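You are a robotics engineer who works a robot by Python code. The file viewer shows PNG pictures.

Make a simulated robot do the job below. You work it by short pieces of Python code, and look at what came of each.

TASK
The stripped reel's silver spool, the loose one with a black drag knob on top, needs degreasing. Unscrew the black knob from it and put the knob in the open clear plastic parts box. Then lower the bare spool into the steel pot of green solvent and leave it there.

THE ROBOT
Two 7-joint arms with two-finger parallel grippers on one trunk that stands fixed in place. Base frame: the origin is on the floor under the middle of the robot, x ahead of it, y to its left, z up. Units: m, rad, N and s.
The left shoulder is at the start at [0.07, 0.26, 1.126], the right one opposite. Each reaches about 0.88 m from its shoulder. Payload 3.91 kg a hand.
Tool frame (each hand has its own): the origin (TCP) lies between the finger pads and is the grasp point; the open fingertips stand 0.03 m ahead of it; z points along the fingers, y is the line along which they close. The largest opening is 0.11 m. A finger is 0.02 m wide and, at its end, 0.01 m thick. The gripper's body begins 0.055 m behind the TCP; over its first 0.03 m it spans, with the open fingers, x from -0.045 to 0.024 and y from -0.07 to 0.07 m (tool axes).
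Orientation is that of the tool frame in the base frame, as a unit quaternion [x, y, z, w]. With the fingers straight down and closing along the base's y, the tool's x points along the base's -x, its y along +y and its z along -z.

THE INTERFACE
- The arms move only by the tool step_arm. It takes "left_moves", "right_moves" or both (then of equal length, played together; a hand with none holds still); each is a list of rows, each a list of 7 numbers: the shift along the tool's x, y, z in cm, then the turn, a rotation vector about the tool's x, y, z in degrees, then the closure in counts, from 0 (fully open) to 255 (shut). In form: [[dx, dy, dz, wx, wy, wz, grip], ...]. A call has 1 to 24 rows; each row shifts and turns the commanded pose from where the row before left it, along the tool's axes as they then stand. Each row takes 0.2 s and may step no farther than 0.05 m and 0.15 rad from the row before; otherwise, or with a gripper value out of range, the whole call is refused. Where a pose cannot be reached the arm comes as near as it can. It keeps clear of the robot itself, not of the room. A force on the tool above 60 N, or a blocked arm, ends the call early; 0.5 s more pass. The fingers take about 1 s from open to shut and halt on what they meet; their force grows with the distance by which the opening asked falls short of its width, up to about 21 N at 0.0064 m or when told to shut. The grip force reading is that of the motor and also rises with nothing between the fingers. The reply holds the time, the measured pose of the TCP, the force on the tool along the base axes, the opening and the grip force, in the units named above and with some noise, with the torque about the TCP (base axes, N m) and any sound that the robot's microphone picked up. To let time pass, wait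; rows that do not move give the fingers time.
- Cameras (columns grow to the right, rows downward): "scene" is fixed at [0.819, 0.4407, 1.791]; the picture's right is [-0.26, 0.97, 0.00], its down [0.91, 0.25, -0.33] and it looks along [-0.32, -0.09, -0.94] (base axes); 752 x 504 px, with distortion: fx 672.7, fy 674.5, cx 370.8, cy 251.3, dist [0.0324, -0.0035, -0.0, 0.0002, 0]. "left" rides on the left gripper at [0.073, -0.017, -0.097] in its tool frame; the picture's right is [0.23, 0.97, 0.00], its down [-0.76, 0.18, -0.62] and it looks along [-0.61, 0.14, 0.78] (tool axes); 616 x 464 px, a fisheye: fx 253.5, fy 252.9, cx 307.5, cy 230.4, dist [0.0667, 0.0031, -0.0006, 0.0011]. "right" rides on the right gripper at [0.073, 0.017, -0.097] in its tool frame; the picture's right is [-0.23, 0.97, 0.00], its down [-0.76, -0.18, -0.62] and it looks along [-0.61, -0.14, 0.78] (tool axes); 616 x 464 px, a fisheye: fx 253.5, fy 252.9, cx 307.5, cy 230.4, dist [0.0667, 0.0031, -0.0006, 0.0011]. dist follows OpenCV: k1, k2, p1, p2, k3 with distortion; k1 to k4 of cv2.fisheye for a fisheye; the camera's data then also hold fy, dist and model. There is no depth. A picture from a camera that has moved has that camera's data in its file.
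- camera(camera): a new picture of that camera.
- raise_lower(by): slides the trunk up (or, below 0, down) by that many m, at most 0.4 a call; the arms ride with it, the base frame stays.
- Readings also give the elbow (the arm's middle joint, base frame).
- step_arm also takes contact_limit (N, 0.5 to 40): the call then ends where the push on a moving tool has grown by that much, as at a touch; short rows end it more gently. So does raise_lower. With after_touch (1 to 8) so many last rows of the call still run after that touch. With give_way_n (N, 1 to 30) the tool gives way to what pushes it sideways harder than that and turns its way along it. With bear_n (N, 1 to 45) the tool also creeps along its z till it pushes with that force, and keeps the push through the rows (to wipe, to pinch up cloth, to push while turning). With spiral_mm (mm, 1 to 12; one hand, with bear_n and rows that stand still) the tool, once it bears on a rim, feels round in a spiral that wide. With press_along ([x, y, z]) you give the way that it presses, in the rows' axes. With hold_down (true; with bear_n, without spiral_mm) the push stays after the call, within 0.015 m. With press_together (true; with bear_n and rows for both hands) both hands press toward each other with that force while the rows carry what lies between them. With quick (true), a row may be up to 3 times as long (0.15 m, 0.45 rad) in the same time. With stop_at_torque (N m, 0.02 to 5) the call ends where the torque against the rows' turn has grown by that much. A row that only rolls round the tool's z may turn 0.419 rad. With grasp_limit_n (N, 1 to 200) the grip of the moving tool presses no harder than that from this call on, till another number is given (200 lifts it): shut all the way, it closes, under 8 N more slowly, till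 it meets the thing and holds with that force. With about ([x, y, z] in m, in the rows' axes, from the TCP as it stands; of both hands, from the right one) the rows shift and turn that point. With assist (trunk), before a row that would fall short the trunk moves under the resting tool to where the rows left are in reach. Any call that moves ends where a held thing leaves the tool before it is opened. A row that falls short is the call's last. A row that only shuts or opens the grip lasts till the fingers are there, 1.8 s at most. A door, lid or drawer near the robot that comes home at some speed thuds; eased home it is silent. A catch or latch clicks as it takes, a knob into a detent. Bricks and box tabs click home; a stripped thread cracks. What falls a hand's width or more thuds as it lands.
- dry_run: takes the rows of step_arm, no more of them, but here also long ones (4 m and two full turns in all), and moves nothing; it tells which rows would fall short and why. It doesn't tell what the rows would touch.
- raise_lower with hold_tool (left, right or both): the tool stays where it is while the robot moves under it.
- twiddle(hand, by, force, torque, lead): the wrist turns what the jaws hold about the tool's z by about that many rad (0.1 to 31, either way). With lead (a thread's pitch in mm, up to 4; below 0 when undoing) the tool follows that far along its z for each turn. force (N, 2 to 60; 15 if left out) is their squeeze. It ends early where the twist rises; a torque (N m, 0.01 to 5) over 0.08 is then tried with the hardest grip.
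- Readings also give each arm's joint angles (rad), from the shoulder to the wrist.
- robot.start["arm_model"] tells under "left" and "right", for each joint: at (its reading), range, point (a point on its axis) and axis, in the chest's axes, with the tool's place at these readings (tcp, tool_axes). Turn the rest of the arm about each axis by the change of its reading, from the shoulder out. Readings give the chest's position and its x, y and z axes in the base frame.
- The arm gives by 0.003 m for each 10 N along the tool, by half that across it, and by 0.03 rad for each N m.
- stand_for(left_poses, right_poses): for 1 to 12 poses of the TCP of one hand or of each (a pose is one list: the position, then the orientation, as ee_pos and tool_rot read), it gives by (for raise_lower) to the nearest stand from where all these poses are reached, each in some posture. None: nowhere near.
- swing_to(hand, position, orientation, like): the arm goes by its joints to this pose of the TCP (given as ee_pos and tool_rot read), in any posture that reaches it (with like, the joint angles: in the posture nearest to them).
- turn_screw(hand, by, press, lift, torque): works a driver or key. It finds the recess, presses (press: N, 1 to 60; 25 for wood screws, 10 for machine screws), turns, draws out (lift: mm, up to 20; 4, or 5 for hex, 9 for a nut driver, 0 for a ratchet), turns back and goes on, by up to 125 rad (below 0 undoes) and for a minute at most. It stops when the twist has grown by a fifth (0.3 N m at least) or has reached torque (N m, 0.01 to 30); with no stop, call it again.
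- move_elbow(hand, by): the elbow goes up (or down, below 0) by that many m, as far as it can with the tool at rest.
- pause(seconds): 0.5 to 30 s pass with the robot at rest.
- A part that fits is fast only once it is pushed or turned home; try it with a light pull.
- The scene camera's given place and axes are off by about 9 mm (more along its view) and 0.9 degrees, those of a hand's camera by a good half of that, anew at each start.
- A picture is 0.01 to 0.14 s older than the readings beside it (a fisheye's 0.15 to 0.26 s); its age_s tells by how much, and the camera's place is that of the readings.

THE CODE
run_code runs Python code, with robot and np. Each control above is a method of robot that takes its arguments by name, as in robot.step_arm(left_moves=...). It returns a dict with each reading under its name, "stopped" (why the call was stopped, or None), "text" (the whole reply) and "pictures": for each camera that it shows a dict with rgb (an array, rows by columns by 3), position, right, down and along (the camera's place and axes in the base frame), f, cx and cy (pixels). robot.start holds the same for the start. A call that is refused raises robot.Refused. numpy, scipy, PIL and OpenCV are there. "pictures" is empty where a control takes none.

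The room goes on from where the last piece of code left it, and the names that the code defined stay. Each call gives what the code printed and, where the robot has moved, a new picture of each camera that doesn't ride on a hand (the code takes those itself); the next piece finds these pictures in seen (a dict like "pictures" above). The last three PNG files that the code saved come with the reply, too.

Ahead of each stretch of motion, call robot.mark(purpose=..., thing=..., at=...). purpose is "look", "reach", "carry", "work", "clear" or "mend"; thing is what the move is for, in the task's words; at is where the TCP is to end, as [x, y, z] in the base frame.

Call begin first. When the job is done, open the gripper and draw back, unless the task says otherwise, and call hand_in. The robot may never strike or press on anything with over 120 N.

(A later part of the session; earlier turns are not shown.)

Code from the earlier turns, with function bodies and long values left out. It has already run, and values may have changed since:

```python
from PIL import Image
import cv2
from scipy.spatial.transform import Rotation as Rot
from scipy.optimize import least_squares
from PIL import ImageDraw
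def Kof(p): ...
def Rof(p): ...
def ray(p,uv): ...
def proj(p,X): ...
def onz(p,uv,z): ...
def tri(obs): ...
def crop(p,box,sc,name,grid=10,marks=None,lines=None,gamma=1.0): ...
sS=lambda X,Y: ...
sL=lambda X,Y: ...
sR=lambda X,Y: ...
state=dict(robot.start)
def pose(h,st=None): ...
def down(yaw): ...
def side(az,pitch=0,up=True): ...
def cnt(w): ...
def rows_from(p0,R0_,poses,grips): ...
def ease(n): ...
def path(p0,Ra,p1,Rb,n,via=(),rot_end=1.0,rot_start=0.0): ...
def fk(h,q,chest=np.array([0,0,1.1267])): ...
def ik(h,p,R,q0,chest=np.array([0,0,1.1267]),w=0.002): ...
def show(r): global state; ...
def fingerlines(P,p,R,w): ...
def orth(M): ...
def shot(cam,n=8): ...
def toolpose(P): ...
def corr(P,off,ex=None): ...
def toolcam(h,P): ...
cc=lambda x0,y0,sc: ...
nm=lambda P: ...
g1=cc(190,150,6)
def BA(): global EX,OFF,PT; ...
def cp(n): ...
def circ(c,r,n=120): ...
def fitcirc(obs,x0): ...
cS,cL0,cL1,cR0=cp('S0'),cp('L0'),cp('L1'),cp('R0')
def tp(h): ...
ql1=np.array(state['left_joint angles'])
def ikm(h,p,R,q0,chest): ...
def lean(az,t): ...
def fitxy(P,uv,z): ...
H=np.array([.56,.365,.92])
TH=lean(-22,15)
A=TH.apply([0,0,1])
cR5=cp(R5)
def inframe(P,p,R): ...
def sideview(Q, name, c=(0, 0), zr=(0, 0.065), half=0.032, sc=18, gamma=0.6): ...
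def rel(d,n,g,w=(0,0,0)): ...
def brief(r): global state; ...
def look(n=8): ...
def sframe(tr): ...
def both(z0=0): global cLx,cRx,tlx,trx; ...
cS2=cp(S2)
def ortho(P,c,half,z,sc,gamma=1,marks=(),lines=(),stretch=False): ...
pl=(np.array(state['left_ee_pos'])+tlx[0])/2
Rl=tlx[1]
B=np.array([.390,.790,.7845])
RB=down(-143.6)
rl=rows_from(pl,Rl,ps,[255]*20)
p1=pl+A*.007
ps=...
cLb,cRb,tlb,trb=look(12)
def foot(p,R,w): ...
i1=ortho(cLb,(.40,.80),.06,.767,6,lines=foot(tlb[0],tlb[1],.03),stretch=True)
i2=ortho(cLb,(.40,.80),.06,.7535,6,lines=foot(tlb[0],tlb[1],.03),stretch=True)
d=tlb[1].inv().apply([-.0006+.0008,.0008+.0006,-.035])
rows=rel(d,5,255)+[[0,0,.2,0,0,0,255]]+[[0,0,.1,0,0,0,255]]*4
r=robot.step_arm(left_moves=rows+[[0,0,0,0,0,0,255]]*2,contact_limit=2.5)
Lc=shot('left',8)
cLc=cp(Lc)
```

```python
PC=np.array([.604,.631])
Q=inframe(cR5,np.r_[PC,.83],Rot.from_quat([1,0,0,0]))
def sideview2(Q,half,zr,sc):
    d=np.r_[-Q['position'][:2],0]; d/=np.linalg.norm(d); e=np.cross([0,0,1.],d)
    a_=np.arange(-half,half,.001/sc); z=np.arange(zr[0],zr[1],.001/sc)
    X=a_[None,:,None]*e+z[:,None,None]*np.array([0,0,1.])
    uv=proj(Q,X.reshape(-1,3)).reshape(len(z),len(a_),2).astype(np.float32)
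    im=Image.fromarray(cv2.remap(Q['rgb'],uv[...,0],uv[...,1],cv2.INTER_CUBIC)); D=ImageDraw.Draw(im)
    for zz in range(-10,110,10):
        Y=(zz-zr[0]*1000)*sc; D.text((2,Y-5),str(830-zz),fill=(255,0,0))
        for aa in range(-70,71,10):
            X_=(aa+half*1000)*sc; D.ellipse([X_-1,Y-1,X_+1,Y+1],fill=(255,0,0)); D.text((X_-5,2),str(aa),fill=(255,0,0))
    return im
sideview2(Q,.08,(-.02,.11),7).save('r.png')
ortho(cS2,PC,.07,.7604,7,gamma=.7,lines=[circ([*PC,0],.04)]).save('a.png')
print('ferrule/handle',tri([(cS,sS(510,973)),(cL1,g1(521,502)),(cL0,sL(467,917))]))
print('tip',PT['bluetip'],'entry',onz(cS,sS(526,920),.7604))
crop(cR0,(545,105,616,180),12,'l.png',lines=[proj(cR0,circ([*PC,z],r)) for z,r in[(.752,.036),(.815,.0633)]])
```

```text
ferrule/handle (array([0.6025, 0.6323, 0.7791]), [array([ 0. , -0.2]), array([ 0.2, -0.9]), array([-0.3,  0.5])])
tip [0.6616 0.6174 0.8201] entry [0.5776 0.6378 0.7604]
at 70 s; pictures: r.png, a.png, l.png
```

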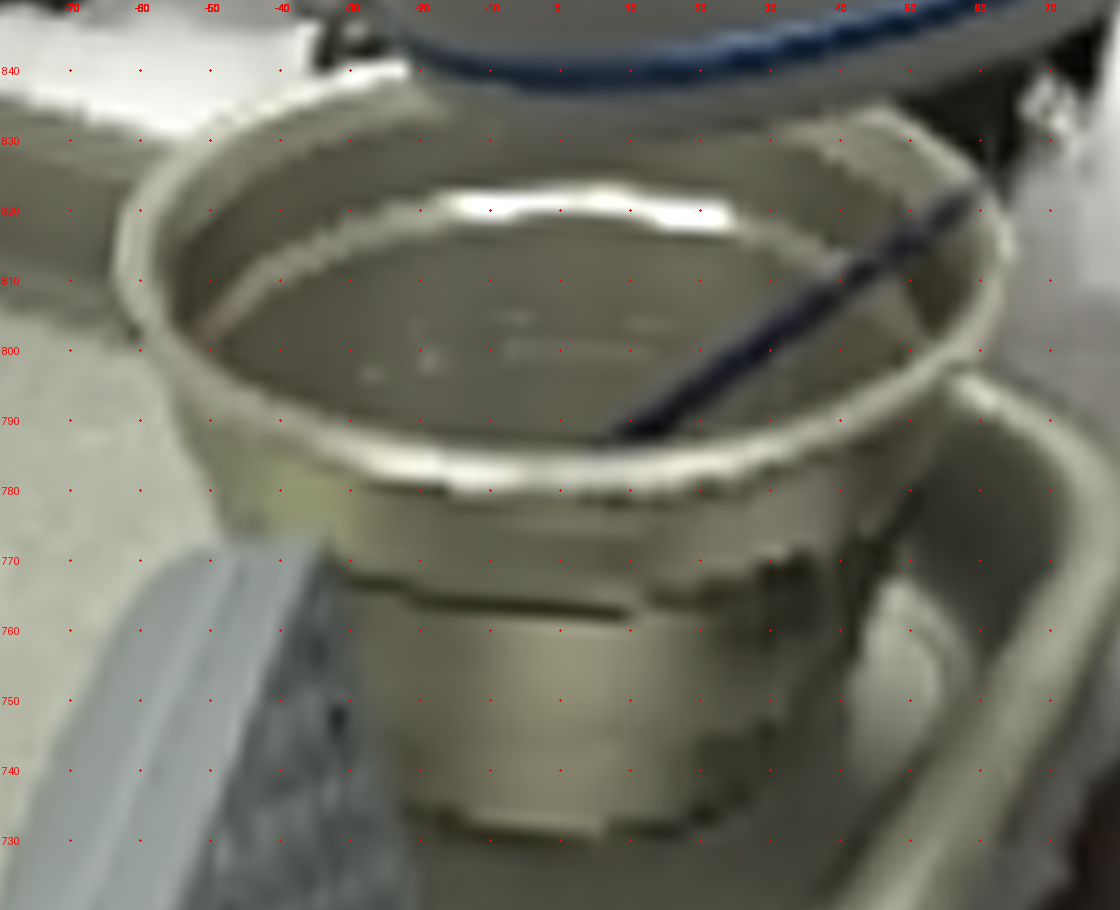

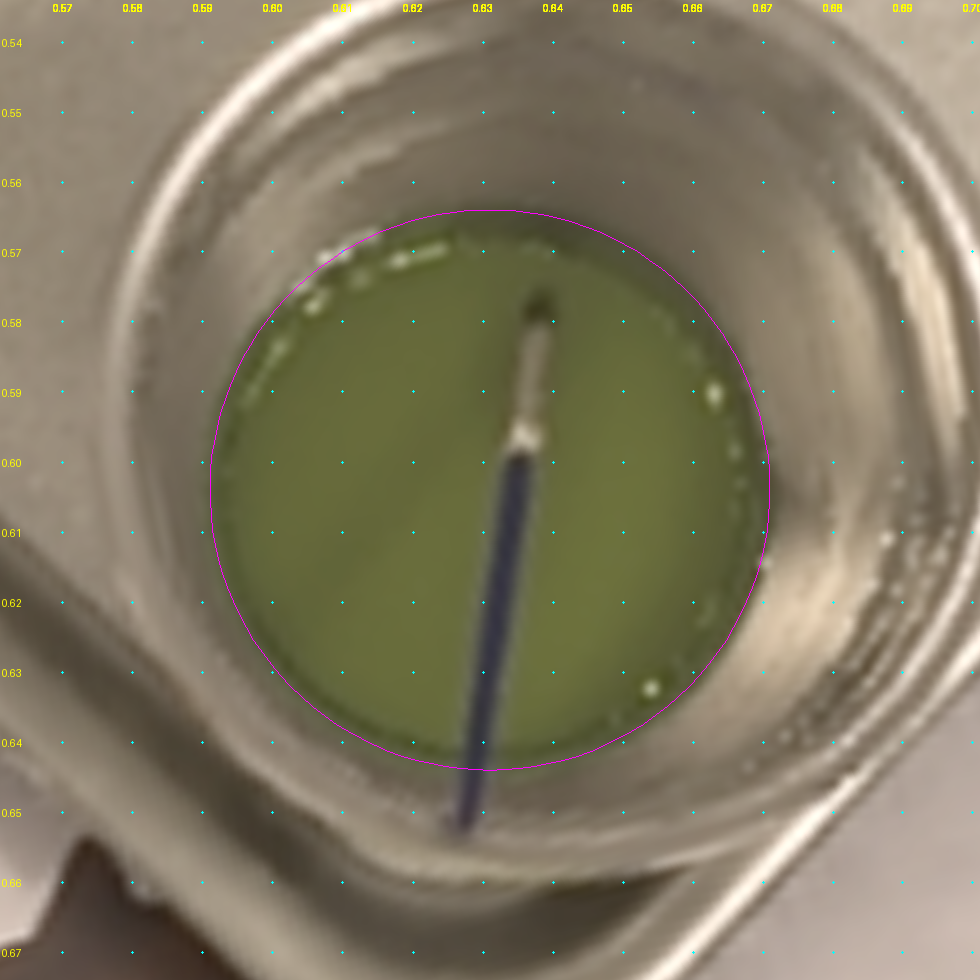

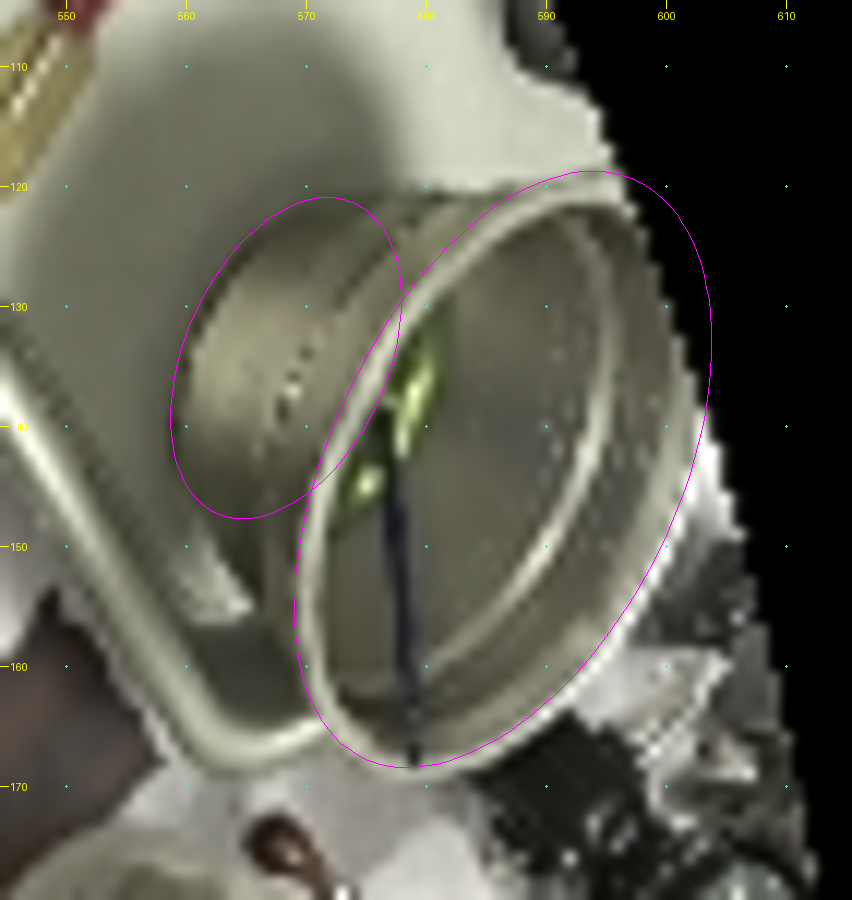

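```python
F=np.array([.5995,.614,.789])
for dz in [-.065,-.10,-.13,-.16]:
    ch=np.array([0,0,1.1267+dz]); print(dz)
    for yaw in [-110,-125]:
      for t in [0,12,20,28]:
        Rp=lean(yaw+180,t)*down(yaw)
        print('  pot',yaw,t,*ikm('left',F-Rp.apply([0,0,.022]),Rp,ql1,ch), ' +y side',*ikm('left',np.array([.6075,.647,.789])-Rp.apply([0,0,.022]),Rp,ql1,ch)[1:])
ch=np.array([0,0,1.0617])
for t in [0,12,20,28]:
    Rg=TH*lean(68,t)*down(-112); print('regrasp',t,*ikm('left',H+A*.029-Rg.apply([0,0,.022]),Rg,ql1,ch))
```

```text
-0.065
  pot -110 0 [-1.15  2.57 -0.13  0.99 -0.16  0.91  0.51] 0.0039 0.0  +y side 0.0191 0.0
  pot -110 12 [-1.14  2.48  0.28  1.09 -0.77  0.52  0.15] 0.0001 0.02  +y side 0.0017 0.0
  pot -110 20 [-1.12  2.45  0.37  1.21 -0.87  0.27  0.18] 0.0001 0.03  +y side 0.0001 0.0
  pot -110 28 [-1.12  2.45  0.42  1.3  -0.93  0.06  0.24] 0.0001 0.03  +y side 0.0001 0.0
  pot -125 0 [-1.15  2.57 -0.13  0.99 -0.16  0.91  0.25] 0.0039 0.0  +y side 0.0191 0.0
  pot -125 12 [-1.1   2.44  0.28  1.14 -0.73  0.48 -0.09] 0.0001 0.05  +y side 0.0001 0.0
  pot -125 20 [-1.07  2.4   0.34  1.29 -0.77  0.22 -0.06] 0.0001 0.08  +y side 0.0001 0.04
  pot -125 28 [-1.05  2.38  0.36  1.41 -0.79 -0.01  0.  ] 0.0001 0.1  +y side 0.0001 0.07
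-0.1
  pot -110 0 [-1.12  2.55  0.01  0.93 -0.46  0.97  0.29] 0.0001 0.02  +y side 0.0077 0.0
  pot -110 12 [-1.08  2.47  0.32  1.08 -0.88  0.54  0.09] 0.0001 0.07  +y side 0.0001 0.03
  pot -110 20 [-1.06  2.44  0.41  1.2  -0.96  0.29  0.12] 0.0001 0.09  +y side 0.0001 0.05
  pot -110 28 [-1.06  2.43  0.46  1.31 -1.01  0.07  0.19] 0.0001 0.09  +y side 0.0001 0.06
  pot -125 0 [-1.12  2.55  0.    0.93 -0.46  0.97  0.03] 0.0001 0.02  +y side 0.0077 0.0
  pot -125 12 [-1.04  2.43  0.32  1.14 -0.83  0.5  -0.15] 0.0001 0.11  +y side 0.0001 0.06
  pot -125 20 [-1.01  2.38  0.39  1.29 -0.87  0.24 -0.11] 0.0001 0.15  +y side 0.0001 0.11
  pot -125 28 [-0.99  2.36  0.41  1.42 -0.88  0.01 -0.04] 0.0 0.17  +y side 0.0 0.14
-0.13
  pot -110 0 [-1.07  2.56 -0.01  0.92 -0.5   1.02  0.26] 0.0001 0.0  +y side 0.0001 0.0
  pot -110 12 [-1.04  2.47  0.35  1.06 -0.96  0.56  0.02] 0.0001 0.09  +y side 0.0001 0.04
  pot -110 20 [-1.02  2.43  0.46  1.19 -1.05  0.3   0.06] 0.0001 0.13  +y side 0.0001 0.1
  pot -110 28 [-1.01  2.42  0.5   1.3  -1.09  0.08  0.14] 0.0001 0.14  +y side 0.0001 0.11
  pot -125 0 [-1.07  2.56 -0.02  0.93 -0.5   1.02  0.  ] 0.0001 0.0  +y side 0.0001 0.0
  pot -125 12 [-1.    2.43  0.36  1.11 -0.92  0.52 -0.22] 0.0001 0.14  +y side 0.0001 0.09
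  pot -125 20 [-0.96  2.37  0.43  1.27 -0.96  0.25 -0.16] 0.0 0.19  +y side 0.0001 0.16
  pot -125 28 [-0.94  2.34  0.46  1.41 -0.96  0.03 -0.08] 0.0 0.22  +y side 0.0 0.19
-0.16
  pot -110 0 [-1.05  2.57  0.06  0.86 -0.71  1.06  0.09] 0.0002 0.0  +y side 0.0002 0.0
  pot -110 12 [-1.    2.48  0.38  1.02 -1.05  0.58 -0.05] 0.0001 0.08  +y side 0.0001 0.02
  pot -110 20 [-0.98  2.44  0.49  1.16 -1.12  0.31  0.01] 0.0001 0.13  +y side 0.0001 0.1
  pot -110 28 [-0.96  2.43  0.51  1.29 -1.14  0.11  0.11] 0.0001 0.14  +y side 0.0001 0.14
  pot -125 0 [-1.05  2.57  0.05  0.86 -0.71  1.06 -0.17] 0.0002 0.0  +y side 0.0002 0.0
  pot -125 12 [-0.97  2.43  0.4   1.08 -1.02  0.54 -0.28] 0.0001 0.13  +y side 0.0001 0.08
  pot -125 20 [-0.93  2.37  0.49  1.25 -1.05  0.26 -0.22] 0.0 0.2  +y side 0.0001 0.17
  pot -125 28 [-0.9   2.33  0.51  1.4  -1.05  0.04 -0.13] 0.0 0.24  +y side 0.0 0.23
regrasp 0 [-0.78  2.32  0.88  1.81 -1.14  0.34  0.57] 0.0 0.25
regrasp 12 [-0.76  2.41  0.85  1.92 -1.19  0.17  0.72] 0.0 0.15
regrasp 20 [-0.75  2.49  0.82  1.98 -1.23  0.07  0.83] 0.0001 0.07
regrasp 28 [-0.79  2.57  0.84  2.03 -1.32 -0.03  0.95] 0.0001 0.0
at 70 s; pictures: none, as the robot has not moved
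```

```python
pl=np.array([.3915,.7907,.7842]); Rl=RB
robot.mark(purpose='clear',thing='black drag knob',at=[.3915,.7907,.83])
g=cnt(.030)
r=robot.step_arm(left_moves=[[0,0,0,0,0,0,g]]*2+[[0,0,-z,0,0,0,g] for z in(.3,.7,1.2,1.4,1.0)]); brief(r)
Lc=shot('left',8); cLc=cp(Lc); print(toolpose(Lc)[0])
crop(cLc,(190,50,420,250),5,'l.png',grid=20,gamma=.7)
```

```text
time: 71.6
left_ee_pos: [0.3929, 0.7895, 0.8305]
left_tool_rot: [0.95, 0.312, 0.0, -0.001]
left_force: [-0.8, -0.6, -0.1]
left_wrist_torque: [0.01, 0.0, -0.01]
left_opening: 0.0302
left_grasp_force: 0.1
left_joint angles: [-0.822, 2.136, -0.241, 1.021, -0.625, 0.852, -0.834]
right_ee_pos: [0.5511, 0.3529, 0.9215]
right_tool_rot: [0.529, 0.47, 0.632, -0.316]
right_force: [-0.1, -0.2, -0.5]
right_wrist_torque: [0.01, -0.01, 0.01]
right_opening: 0.0374
right_grasp_force: 21.3
right_joint angles: [1.203, -0.286, -1.538, 1.126, 0.108, -0.195, -2.218]
left joints allow a turn about the tool's z of: [3.316, -4.363]
[0.3937 0.7898 0.8311]
at 72 s; pictures: scene, l.png
```

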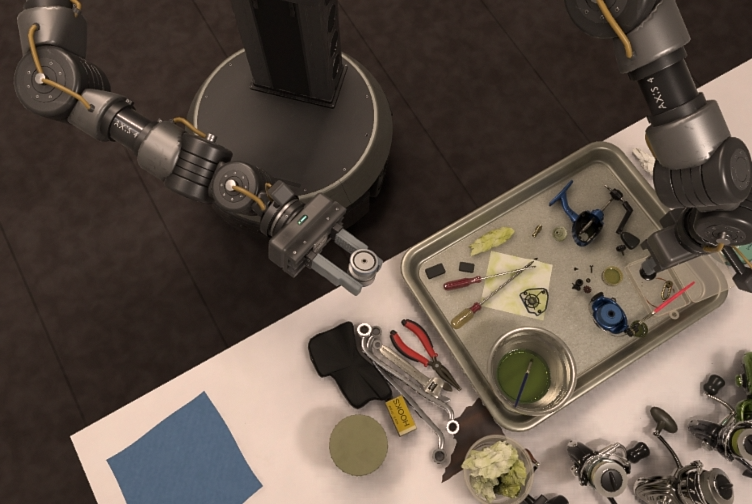

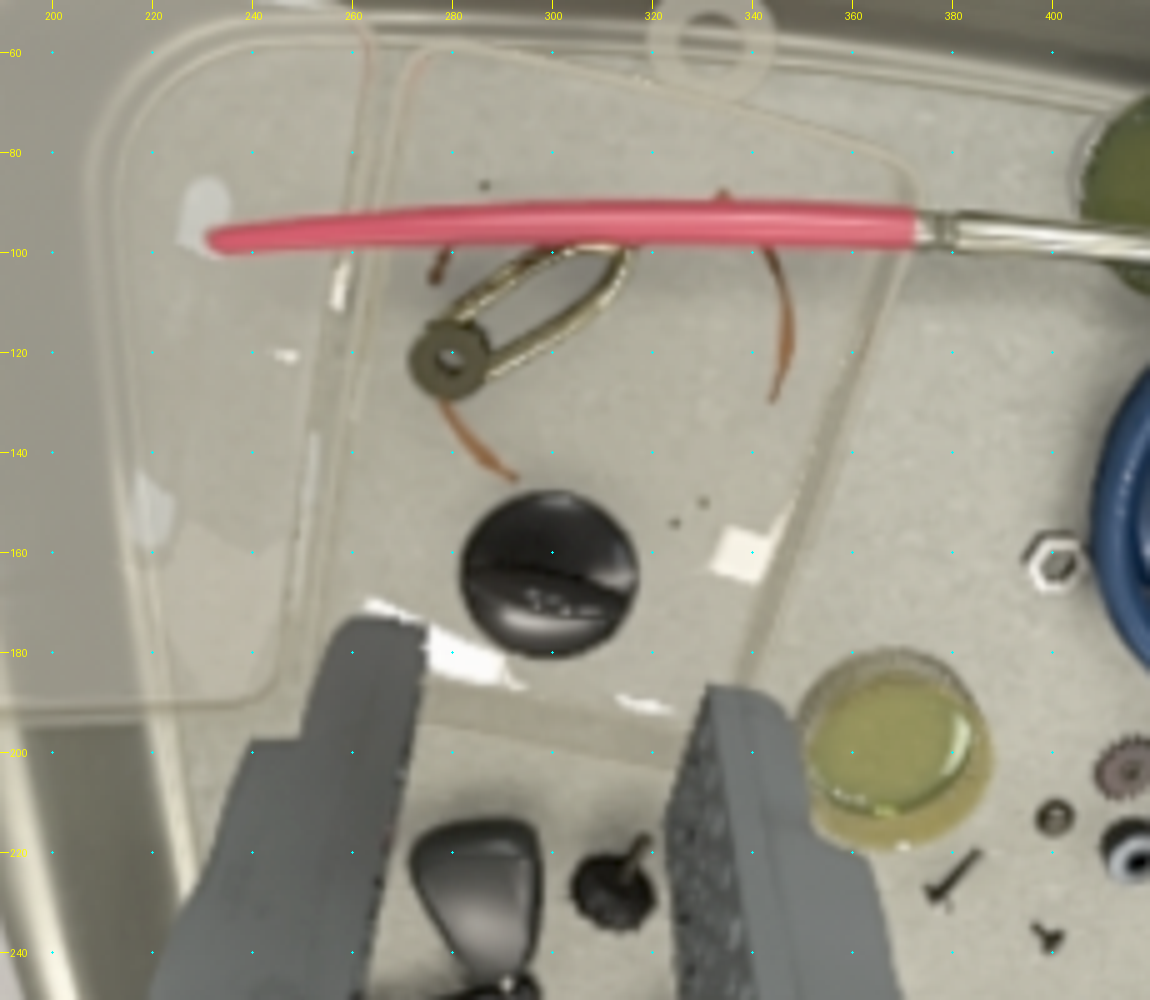

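```python
pl=np.array([.3928,.7898,.8306]); Rl=toolpose(Lc)[1]
FL=np.array([.5505,.3682,.947]); Rg=TH*lean(68,13)*down(-112); zg=Rg.apply([0,0,1]); pG=FL-zg*.022
pre=pG-zg*.016
ps=path(pl,Rl,pre-zg*.008,Rg,19,via=[pl+[0,0,.12],[.46,.62,1.03],pG-zg*.085],rot_end=.88)+[(pre,Rg)]
rl=rows_from(pl,Rl,ps,list(np.linspace(cnt(.03),cnt(.052),9)[1:])+[cnt(.052)]*12)
print(np.array([TH.inv().apply(p+R_.apply([0,0,.03])-FL) for p,R_ in ps])[-7:])
d=robot.dry_run(left_moves=rl+[[0,0,1.8,0,0,0,cnt(.052)]])['text']; print(d)
if d=='every row is in reach':
    robot.mark(purpose='reach',thing='bare silver spool',at=[float(v) for v in pG])
    brief(robot.step_arm(left_moves=rl))
    both(-.01)
    crop(cLx,(235,115,365,235),10,'l.png',grid=10,gamma=.8)
```

```text
[[-0.032   0.0903  0.0632]
 [-0.0233  0.0624  0.0585]
 [-0.0156  0.0374  0.0519]
 [-0.0092  0.016   0.043 ]
 [-0.0042  0.0005  0.0308]
 [-0.0013 -0.0033  0.0156]
 [-0.0007 -0.0017  0.0078]]
every row is in reach
time: 76.1
left_ee_pos: [0.5355, 0.3645, 0.9826]
left_tool_rot: [0.808, 0.563, 0.168, 0.045]
left_force: [0.4, 0.7, 0.1]
left_wrist_torque: [-0.01, -0.05, -0.02]
left_opening: 0.0526
left_grasp_force: 0.0
left_joint angles: [-0.675, 2.435, 0.789, 1.967, -1.162, 0.195, 0.761]
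right_ee_pos: [0.5511, 0.3527, 0.9217]
right_tool_rot: [0.528, 0.471, 0.631, -0.317]
right_force: [-0.3, 0.0, -0.5]
right_wrist_torque: [-0.02, 0.0, 0.0]
right_opening: 0.0374
right_grasp_force: 21.0
right_joint angles: [1.203, -0.284, -1.538, 1.126, 0.108, -0.194, -2.22]
left joints allow a turn about the tool's z of: [3.665, -2.269]
cam [-0.114   0.0167 -0.0273] e [ 0.1451  0.9894 -0.    ]
at 76 s; pictures: scene, r.png, l.png
```

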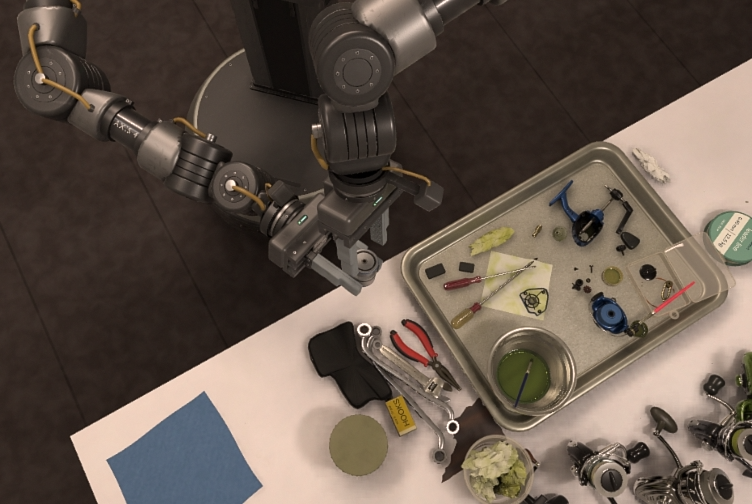

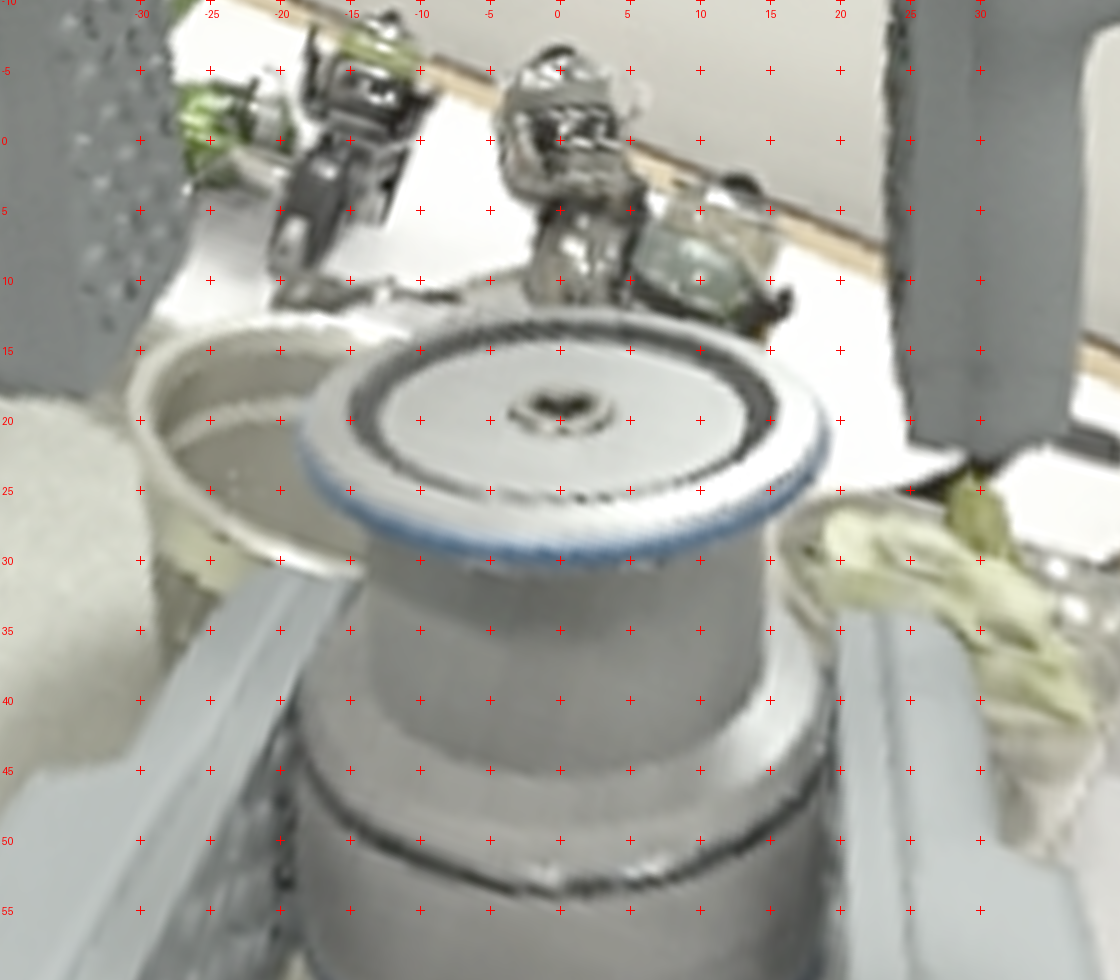

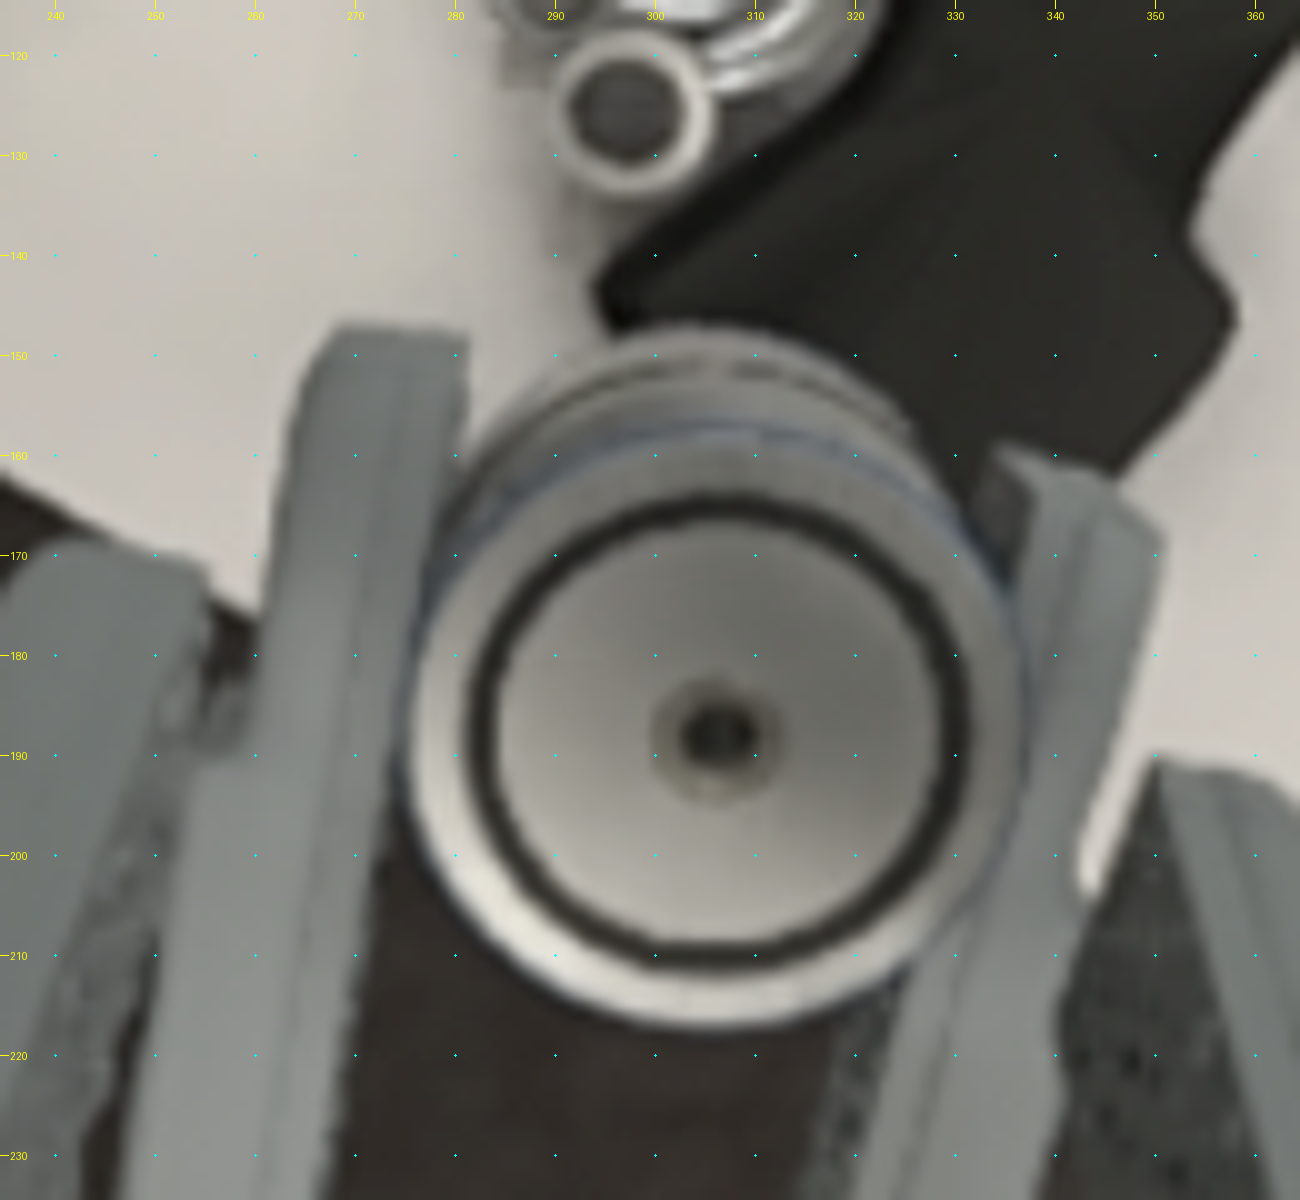

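```python
k9=cc(235,115,10)
sp,sR_=sframe(trx); QRx=inframe(cRx,sp,sR_); e_=np.array([0.1451,0.9894,0])
rs=lambda X,Y,z0=-.01:proj(QRx,e_*(X/14000-.04)+[0,0,Y/14000+z0])
X,e=tri([(cLx,k9(717,738)),(cRx,rs(561,409))]); print(X,e,'in left tool',tlx[1].inv().apply(X-tlx[0]))
def fitspool(obs,c0,ax0):
    # obs: (picture, pixels, depth under top, radius)
    Rb=Rot.align_vectors([ax0],[[0,0,1]])[0]
    def res(x):
        R=Rb*Rot.from_rotvec([x[3],x[4],0]); r=[]
        for P,uv,d,rad in obs:
            Q=inframe(P,x[:3],R); c=proj(Q,circ([0,0,-d],rad,1440)); uv=np.array(uv)
            i=np.linalg.norm(uv[:,None]-c[None],axis=2).argmin(1); t=c[(i+2)%1439]-c[i-2]; t/=np.linalg.norm(t,axis=1)[:,None]
            dd=uv-c[i]; r.append(t[:,0]*dd[:,1]-t[:,1]*dd[:,0])
        return np.concatenate(r)
    s=least_squares(res,np.r_[c0,0,0],x_scale=[.001]*3+[.02]*2); return s.x[:3],(Rb*Rot.from_rotvec([*s.x[3:],0])).apply([0,0,1]),s.fun.round(1)
oL=[(cLx,[k9(467,735),k9(972,730),k9(720,491),k9(710,972)],0,.015),(cLx,[k9(720,427),k9(500,510),k9(940,500)],.002,.0188),(cLx,[k9(720,367),k9(560,412),k9(860,400)],.0218,.019),(cLx,[k9(715,321)],.036,.019)]
oR=[(cRx,[rs(349,412),rs(777,412),rs(563,321),rs(563,503)],0,.015),(cRx,[rs(563,556),rs(400,531),rs(730,529)],.002,.0188),(cRx,[rs(563,890),rs(400,852),rs(730,852)],.0218,.019)]
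for o in(oL+oR,oL,oR):
    c,ax,e=fitspool(o,X,A); print(tlx[1].inv().apply(c-tlx[0]),tlx[1].inv().apply(ax),e)
```

```text
[0.55   0.3697 0.9513] [array([-0.3, -0. ]), array([ 0.4, -0.1])] in left tool [0.003  0.0027 0.0346]
[0.0031 0.003  0.0336] [ 0.2034 -0.0233 -0.9788] [-0.6 -0.4  0.1 -1.  -0.8 -0.5  0.3 -0.5 -0.7  0.1  0.9  1.  -0.1 -0.3  0.9 -0.4 -0.8 -0.2  0.2  0.1 -0.3]
[0.0018 0.0035 0.0365] [ 0.1862 -0.0364 -0.9818] [ 0.2 -0.2  0.3 -0.  -0.4  0.   0.5 -0.6 -0.3 -0.2  0.6]
[0.0032 0.0027 0.0337] [ 0.2141  0.0027 -0.9768] [ 0.4  0.4 -0.   1.  -0.3 -0.4 -0.4  0.2 -0.3 -0.1]
at 76 s; pictures: none, as the robot has not moved
```

```python
rows=rel([.0018,.003,.0155],5,[cnt(.052)]*3+[cnt(.048),cnt(.044)])+[[0,0,0,0,0,0,cnt(.044)],[0,0,0,0,0,0,255],[0,0,0,0,0,0,255]]
brief(robot.step_arm(left_moves=rows,grasp_limit_n=200))
both(0)
```

```text
time: 78.4
left_ee_pos: [0.5447, 0.3682, 0.9705]
left_tool_rot: [0.808, 0.563, 0.166, 0.045]
left_force: [-1.0, -0.1, 0.4]
left_mean force: [-0.48, 0.17, 0.55]
left_wrist_torque: [0.01, 0.06, 0.01]
left_opening: 0.0364
left_grasp_force: 20.8
left_joint angles: [-0.71, 2.44, 0.775, 1.939, -1.138, 0.176, 0.742]
right_ee_pos: [0.5515, 0.3528, 0.9213]
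right_tool_rot: [0.529, 0.47, 0.632, -0.316]
right_force: [0.4, -1.2, -0.4]
right_mean force: [0.45, -0.35, -0.72]
right_wrist_torque: [0.03, 0.02, -0.05]
right_opening: 0.0374
right_grasp_force: 21.0
right_joint angles: [1.203, -0.286, -1.538, 1.126, 0.108, -0.195, -2.218]
left joints allow a turn about the tool's z of: [3.665, -2.269]
cam [-0.114   0.0167 -0.0273] e [ 0.1451  0.9894 -0.    ]
at 78 s; pictures: scene, r.png, l.png
```

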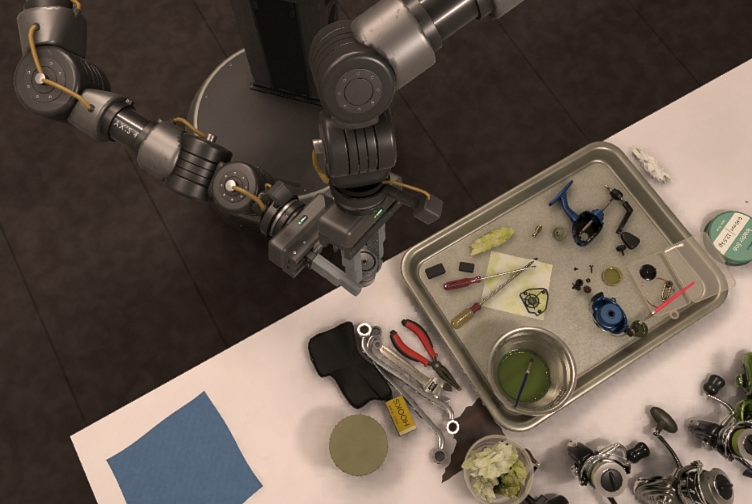

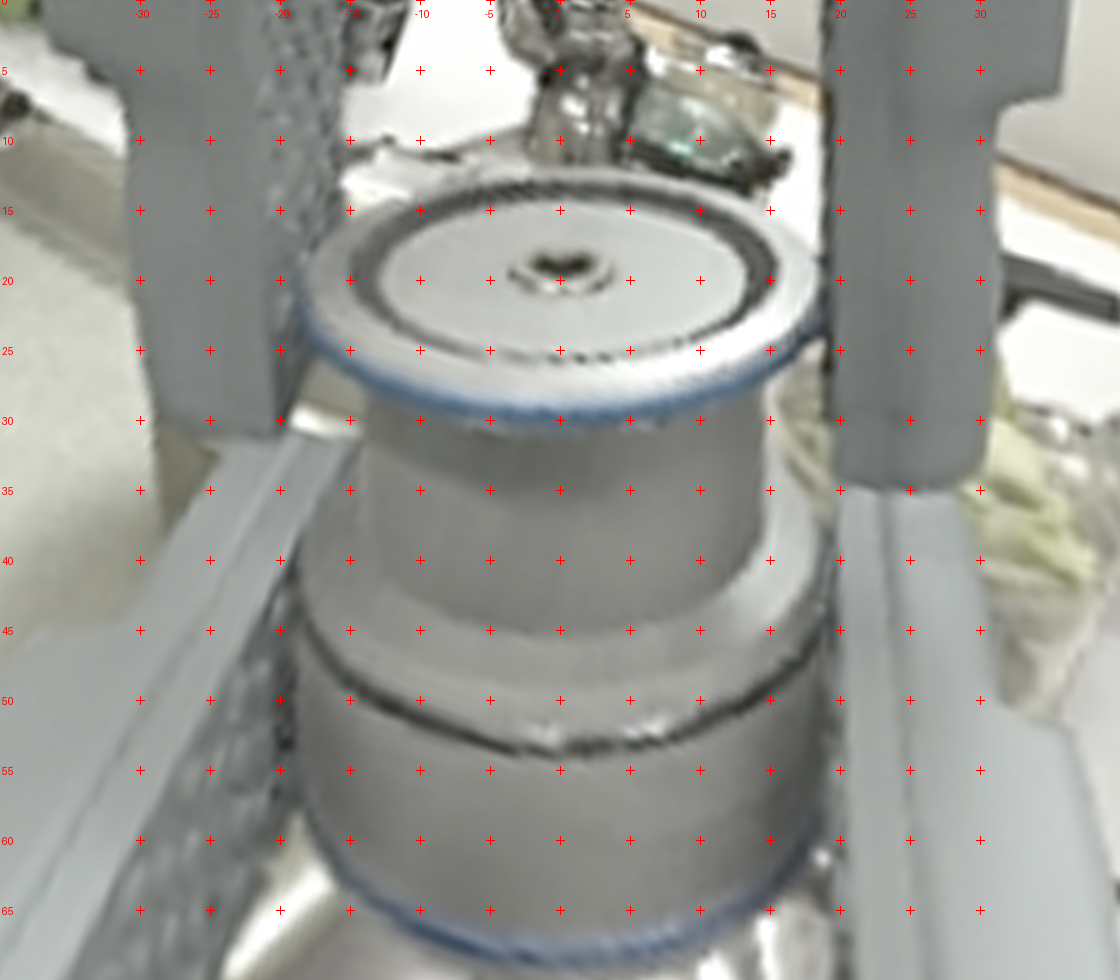

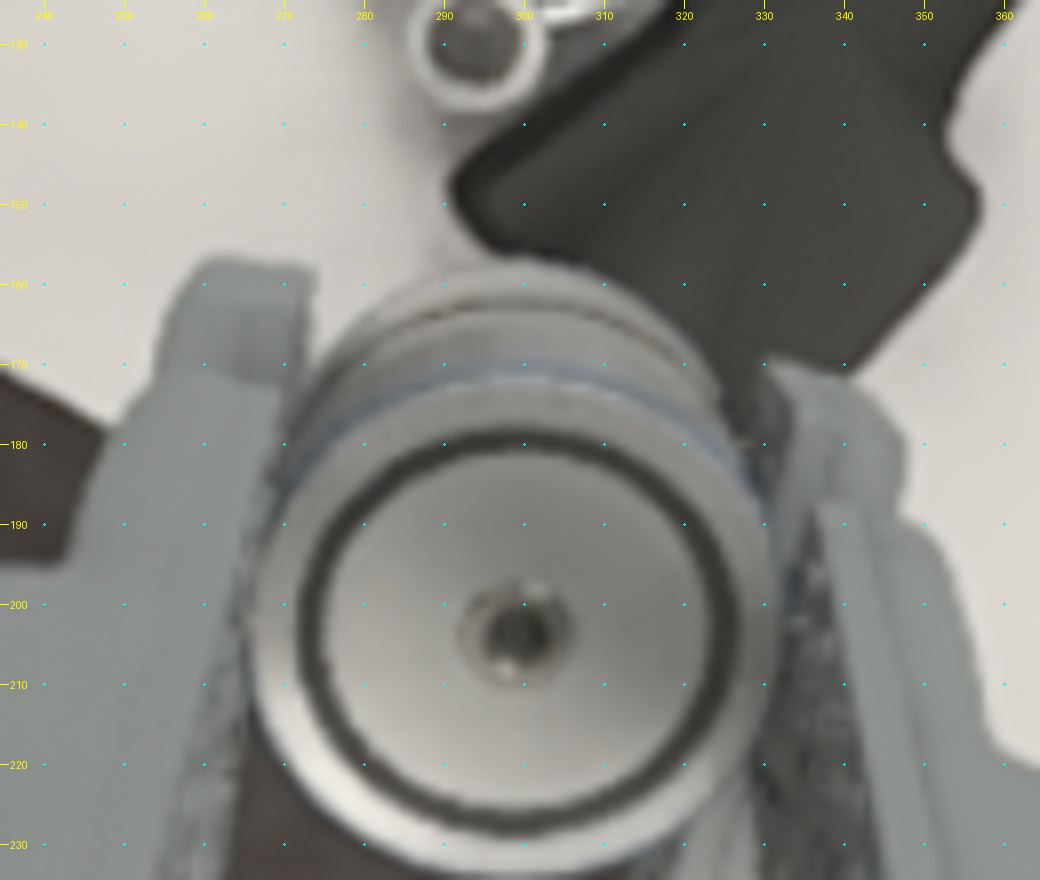

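```python
pl=(np.array(state['left_ee_pos'])+tlx[0])/2; Rl=tlx[1]
AXT=np.array([.20,-.008,-.98]); AXT/=np.linalg.norm(AXT); TOP=np.array([0,0,.0205]); BOT=TOP-.0375*AXT
Rp=lean(72,11.6)*down(-108); Rp=Rot.align_vectors([[0,0,1]],[Rp.apply(AXT)])[0]*Rp
nb=np.array([.235,.972]); hov=np.r_[PC-.024*nb,.842]-Rp.apply(BOT)
n=16
ps=[(pl,Rl)]*2+path(pl,Rl,hov+[0,0,.004],Rp,n-1,via=[pl+[.02,.06,.005],hov+[0,-.01,.06]],rot_start=.1,rot_end=.9)+[(hov,Rp)]
rl=rows_from(pl,Rl,ps,[255]*(n+2))
g=cnt(.066); rr=[[0,0,0,0,0,0,g]]*2+rel([0,0,-.14],10,g)+[[0,0,0,0,0,0,g]]*(n-10)
print(np.array([p+R_.apply(BOT) for p,R_ in ps]))
d=robot.dry_run(left_moves=rl,right_moves=rr)['text']; print(d)
if d=='every row is in reach':
    robot.mark(purpose='clear',thing='bare silver spool (right hand lets go)',at=[float(v) for v in state['right_ee_pos']])
    r=robot.step_arm(right_moves=rr[:1]); print(r['right_opening'],r['left_opening'],r['stopped'])
    if r['right_opening']>.055 and r['left_opening']>.034:
        robot.mark(purpose='carry',thing='bare silver spool, into the steel pot of green solvent',at=[float(v) for v in np.r_[PC-.016*nb,.754]-Rp.apply(BOT)])
        brief(robot.step_arm(left_moves=rl[2:],right_moves=rr[2:]))
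        Lp=shot('left',16); cLp=cp(Lp)
        crop(cLp,(190,70,420,290),6,'l.png',grid=20,gamma=.7)
        print(toolpose(Lp)[0],hov)
```

```text
[[0.5602 0.3666 0.9146]
 [0.5602 0.3666 0.9146]
 [0.5633 0.3766 0.9152]
 [0.5671 0.3895 0.9155]
 [0.5703 0.4054 0.915 ]
 [0.5735 0.4234 0.9139]
 [0.5768 0.4431 0.9122]
 [0.58   0.4639 0.9097]
 [0.5832 0.4853 0.9065]
 [0.5862 0.5069 0.9024]
 [0.589  0.528  0.8974]
 [0.5916 0.5482 0.8915]
 [0.5937 0.5668 0.8844]
 [0.5954 0.583  0.876 ]
 [0.5967 0.5959 0.8663]
 [0.598  0.6042 0.8558]
 [0.5984 0.6077 0.846 ]
 [0.5984 0.6077 0.842 ]]
every row is in reach
0.0666 0.0364 None
time: 82.8
left_ee_pos: [0.5984, 0.6036, 0.8989]
left_tool_rot: [0.806, 0.583, 0.08, -0.062]
left_force: [-0.7, 0.3, -0.1]
left_wrist_torque: [-0.01, -0.03, -0.01]
left_opening: 0.0364
left_grasp_force: 20.6
left_joint angles: [-1.021, 2.485, 0.412, 1.014, -1.084, 0.569, -0.023]
right_ee_pos: [0.5011, 0.2209, 0.9237]
right_tool_rot: [0.529, 0.47, 0.631, -0.316]
right_force: [-0.1, 0.1, -0.2]
right_wrist_torque: [0.01, 0.07, 0.02]
right_opening: 0.0666
right_grasp_force: 0.1
right_joint angles: [1.166, 0.094, -1.562, 1.751, 0.15, -0.433, -2.278]
left joints allow a turn about the tool's z of: [3.142, -3.142]
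right joints allow a turn about the tool's z of: [3.84, -1.222]
[0.5979 0.6021 0.8978] [0.5972 0.6037 0.8996]
at 83 s; pictures: scene, l.png
```

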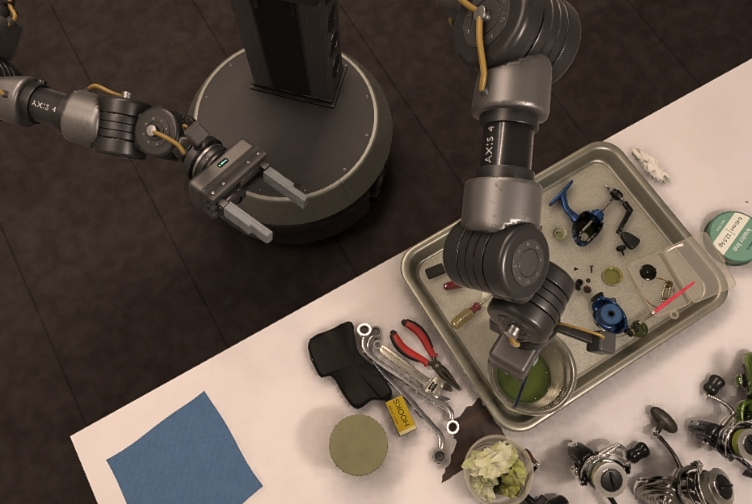

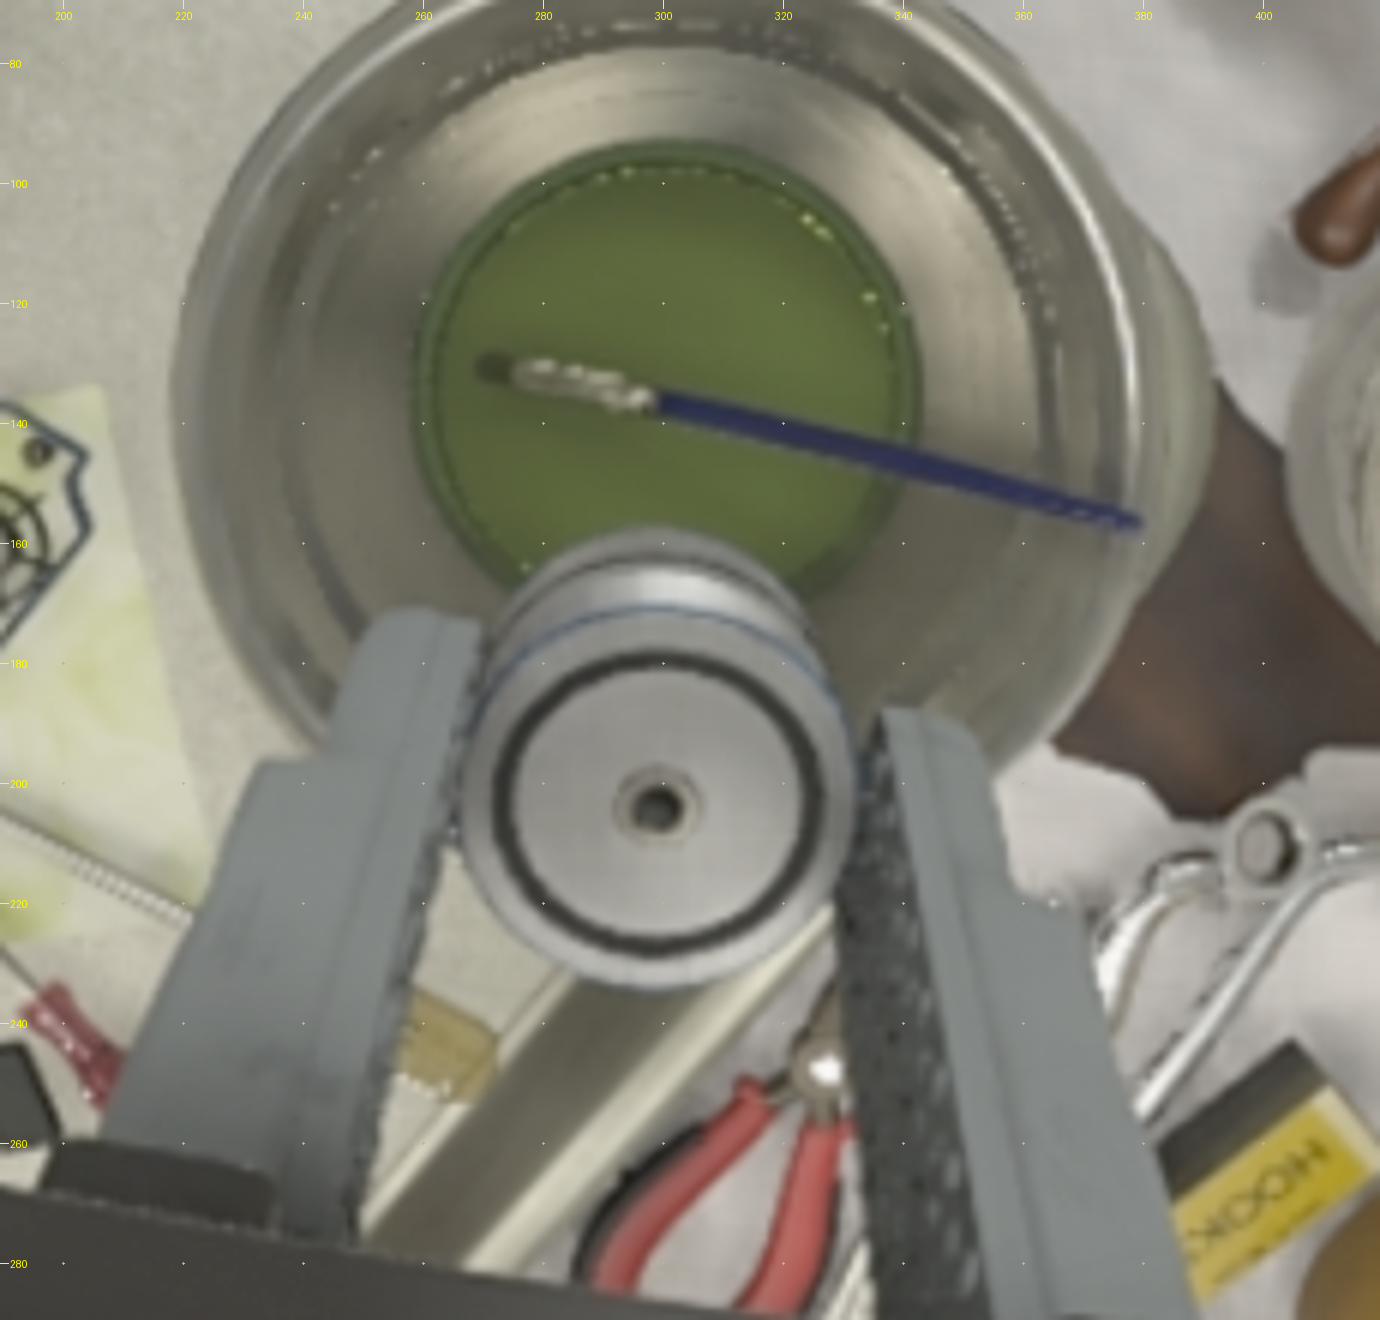

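```python
kp=cc(190,70,6); tlp=toolpose(Lp)
def spool_in_hand(P,tl,o):
    c,ax,e=fitspool([(inframe(P,*tl),)+q for q in o],TOP,AXT); return c,ax,e
print(spool_in_hand(cLp,tlp,[([kp(491,805),kp(826,800),kp(660,648),kp(657,958)],0,.015),([kp(660,606),kp(510,670),kp(810,665)],.002,.0188),([kp(660,556),kp(560,587),kp(760,590)],.0218,.019),([kp(655,525)],.036,.019)]))
print('green outer',fitxy(cLp,[kp(411,385),kp(922,385),kp(668,138),kp(485,565),kp(850,565)],.761))
print('green inner',fitxy(cLp,[kp(435,385),kp(897,385),kp(668,165),kp(500,545)],.759))
print('rim',fitxy(cLp,[kp(169,390),kp(240,160),kp(250,660),kp(1050,110),kp(1080,690),kp(400,12)],.814))
print('brush',onz(cLp,kp(492,368),.761),onz(cLp,kp(657,401),.779),onz(cLp,kp(1141,523),.820))
print('spool bottom',tlp[0]+tlp[1].apply(BOT),tlp[1].apply(AXT),'cam',cLp['position'])
Rq=shot('right',12); cRq=cp(Rq)
Q=inframe(cRq,np.r_[PC,.83],Rot.from_quat([1,0,0,0])); print(Q['position'])
sideview2(Q,.08,(-.07,.11),6).save('r.png')
```

```text
(array([-0.0002, -0.    ,  0.0206]), array([ 0.2016, -0.0041, -0.9795]), array([ 0.7,  0.2,  0.7, -0.1, -0.3, -0.5,  0.1, -0. , -0.7, -0.5,  0.7]))
green outer [0.6043 0.6306 0.0403]
green inner [0.6043 0.6304 0.0366]
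rim [0.6038 0.6301 0.0629]
brush [0.5774 0.6382 0.761 ] [0.6025 0.632  0.779 ] [0.6618 0.6167 0.82  ]
spool bottom [0.5992 0.6061 0.8402] [-0.0018 -0.001   1.    ] cam [0.6024 0.6564 1.0064]
[-0.1446  0.5003 -0.171 ]
at 83 s; pictures: r.png
```

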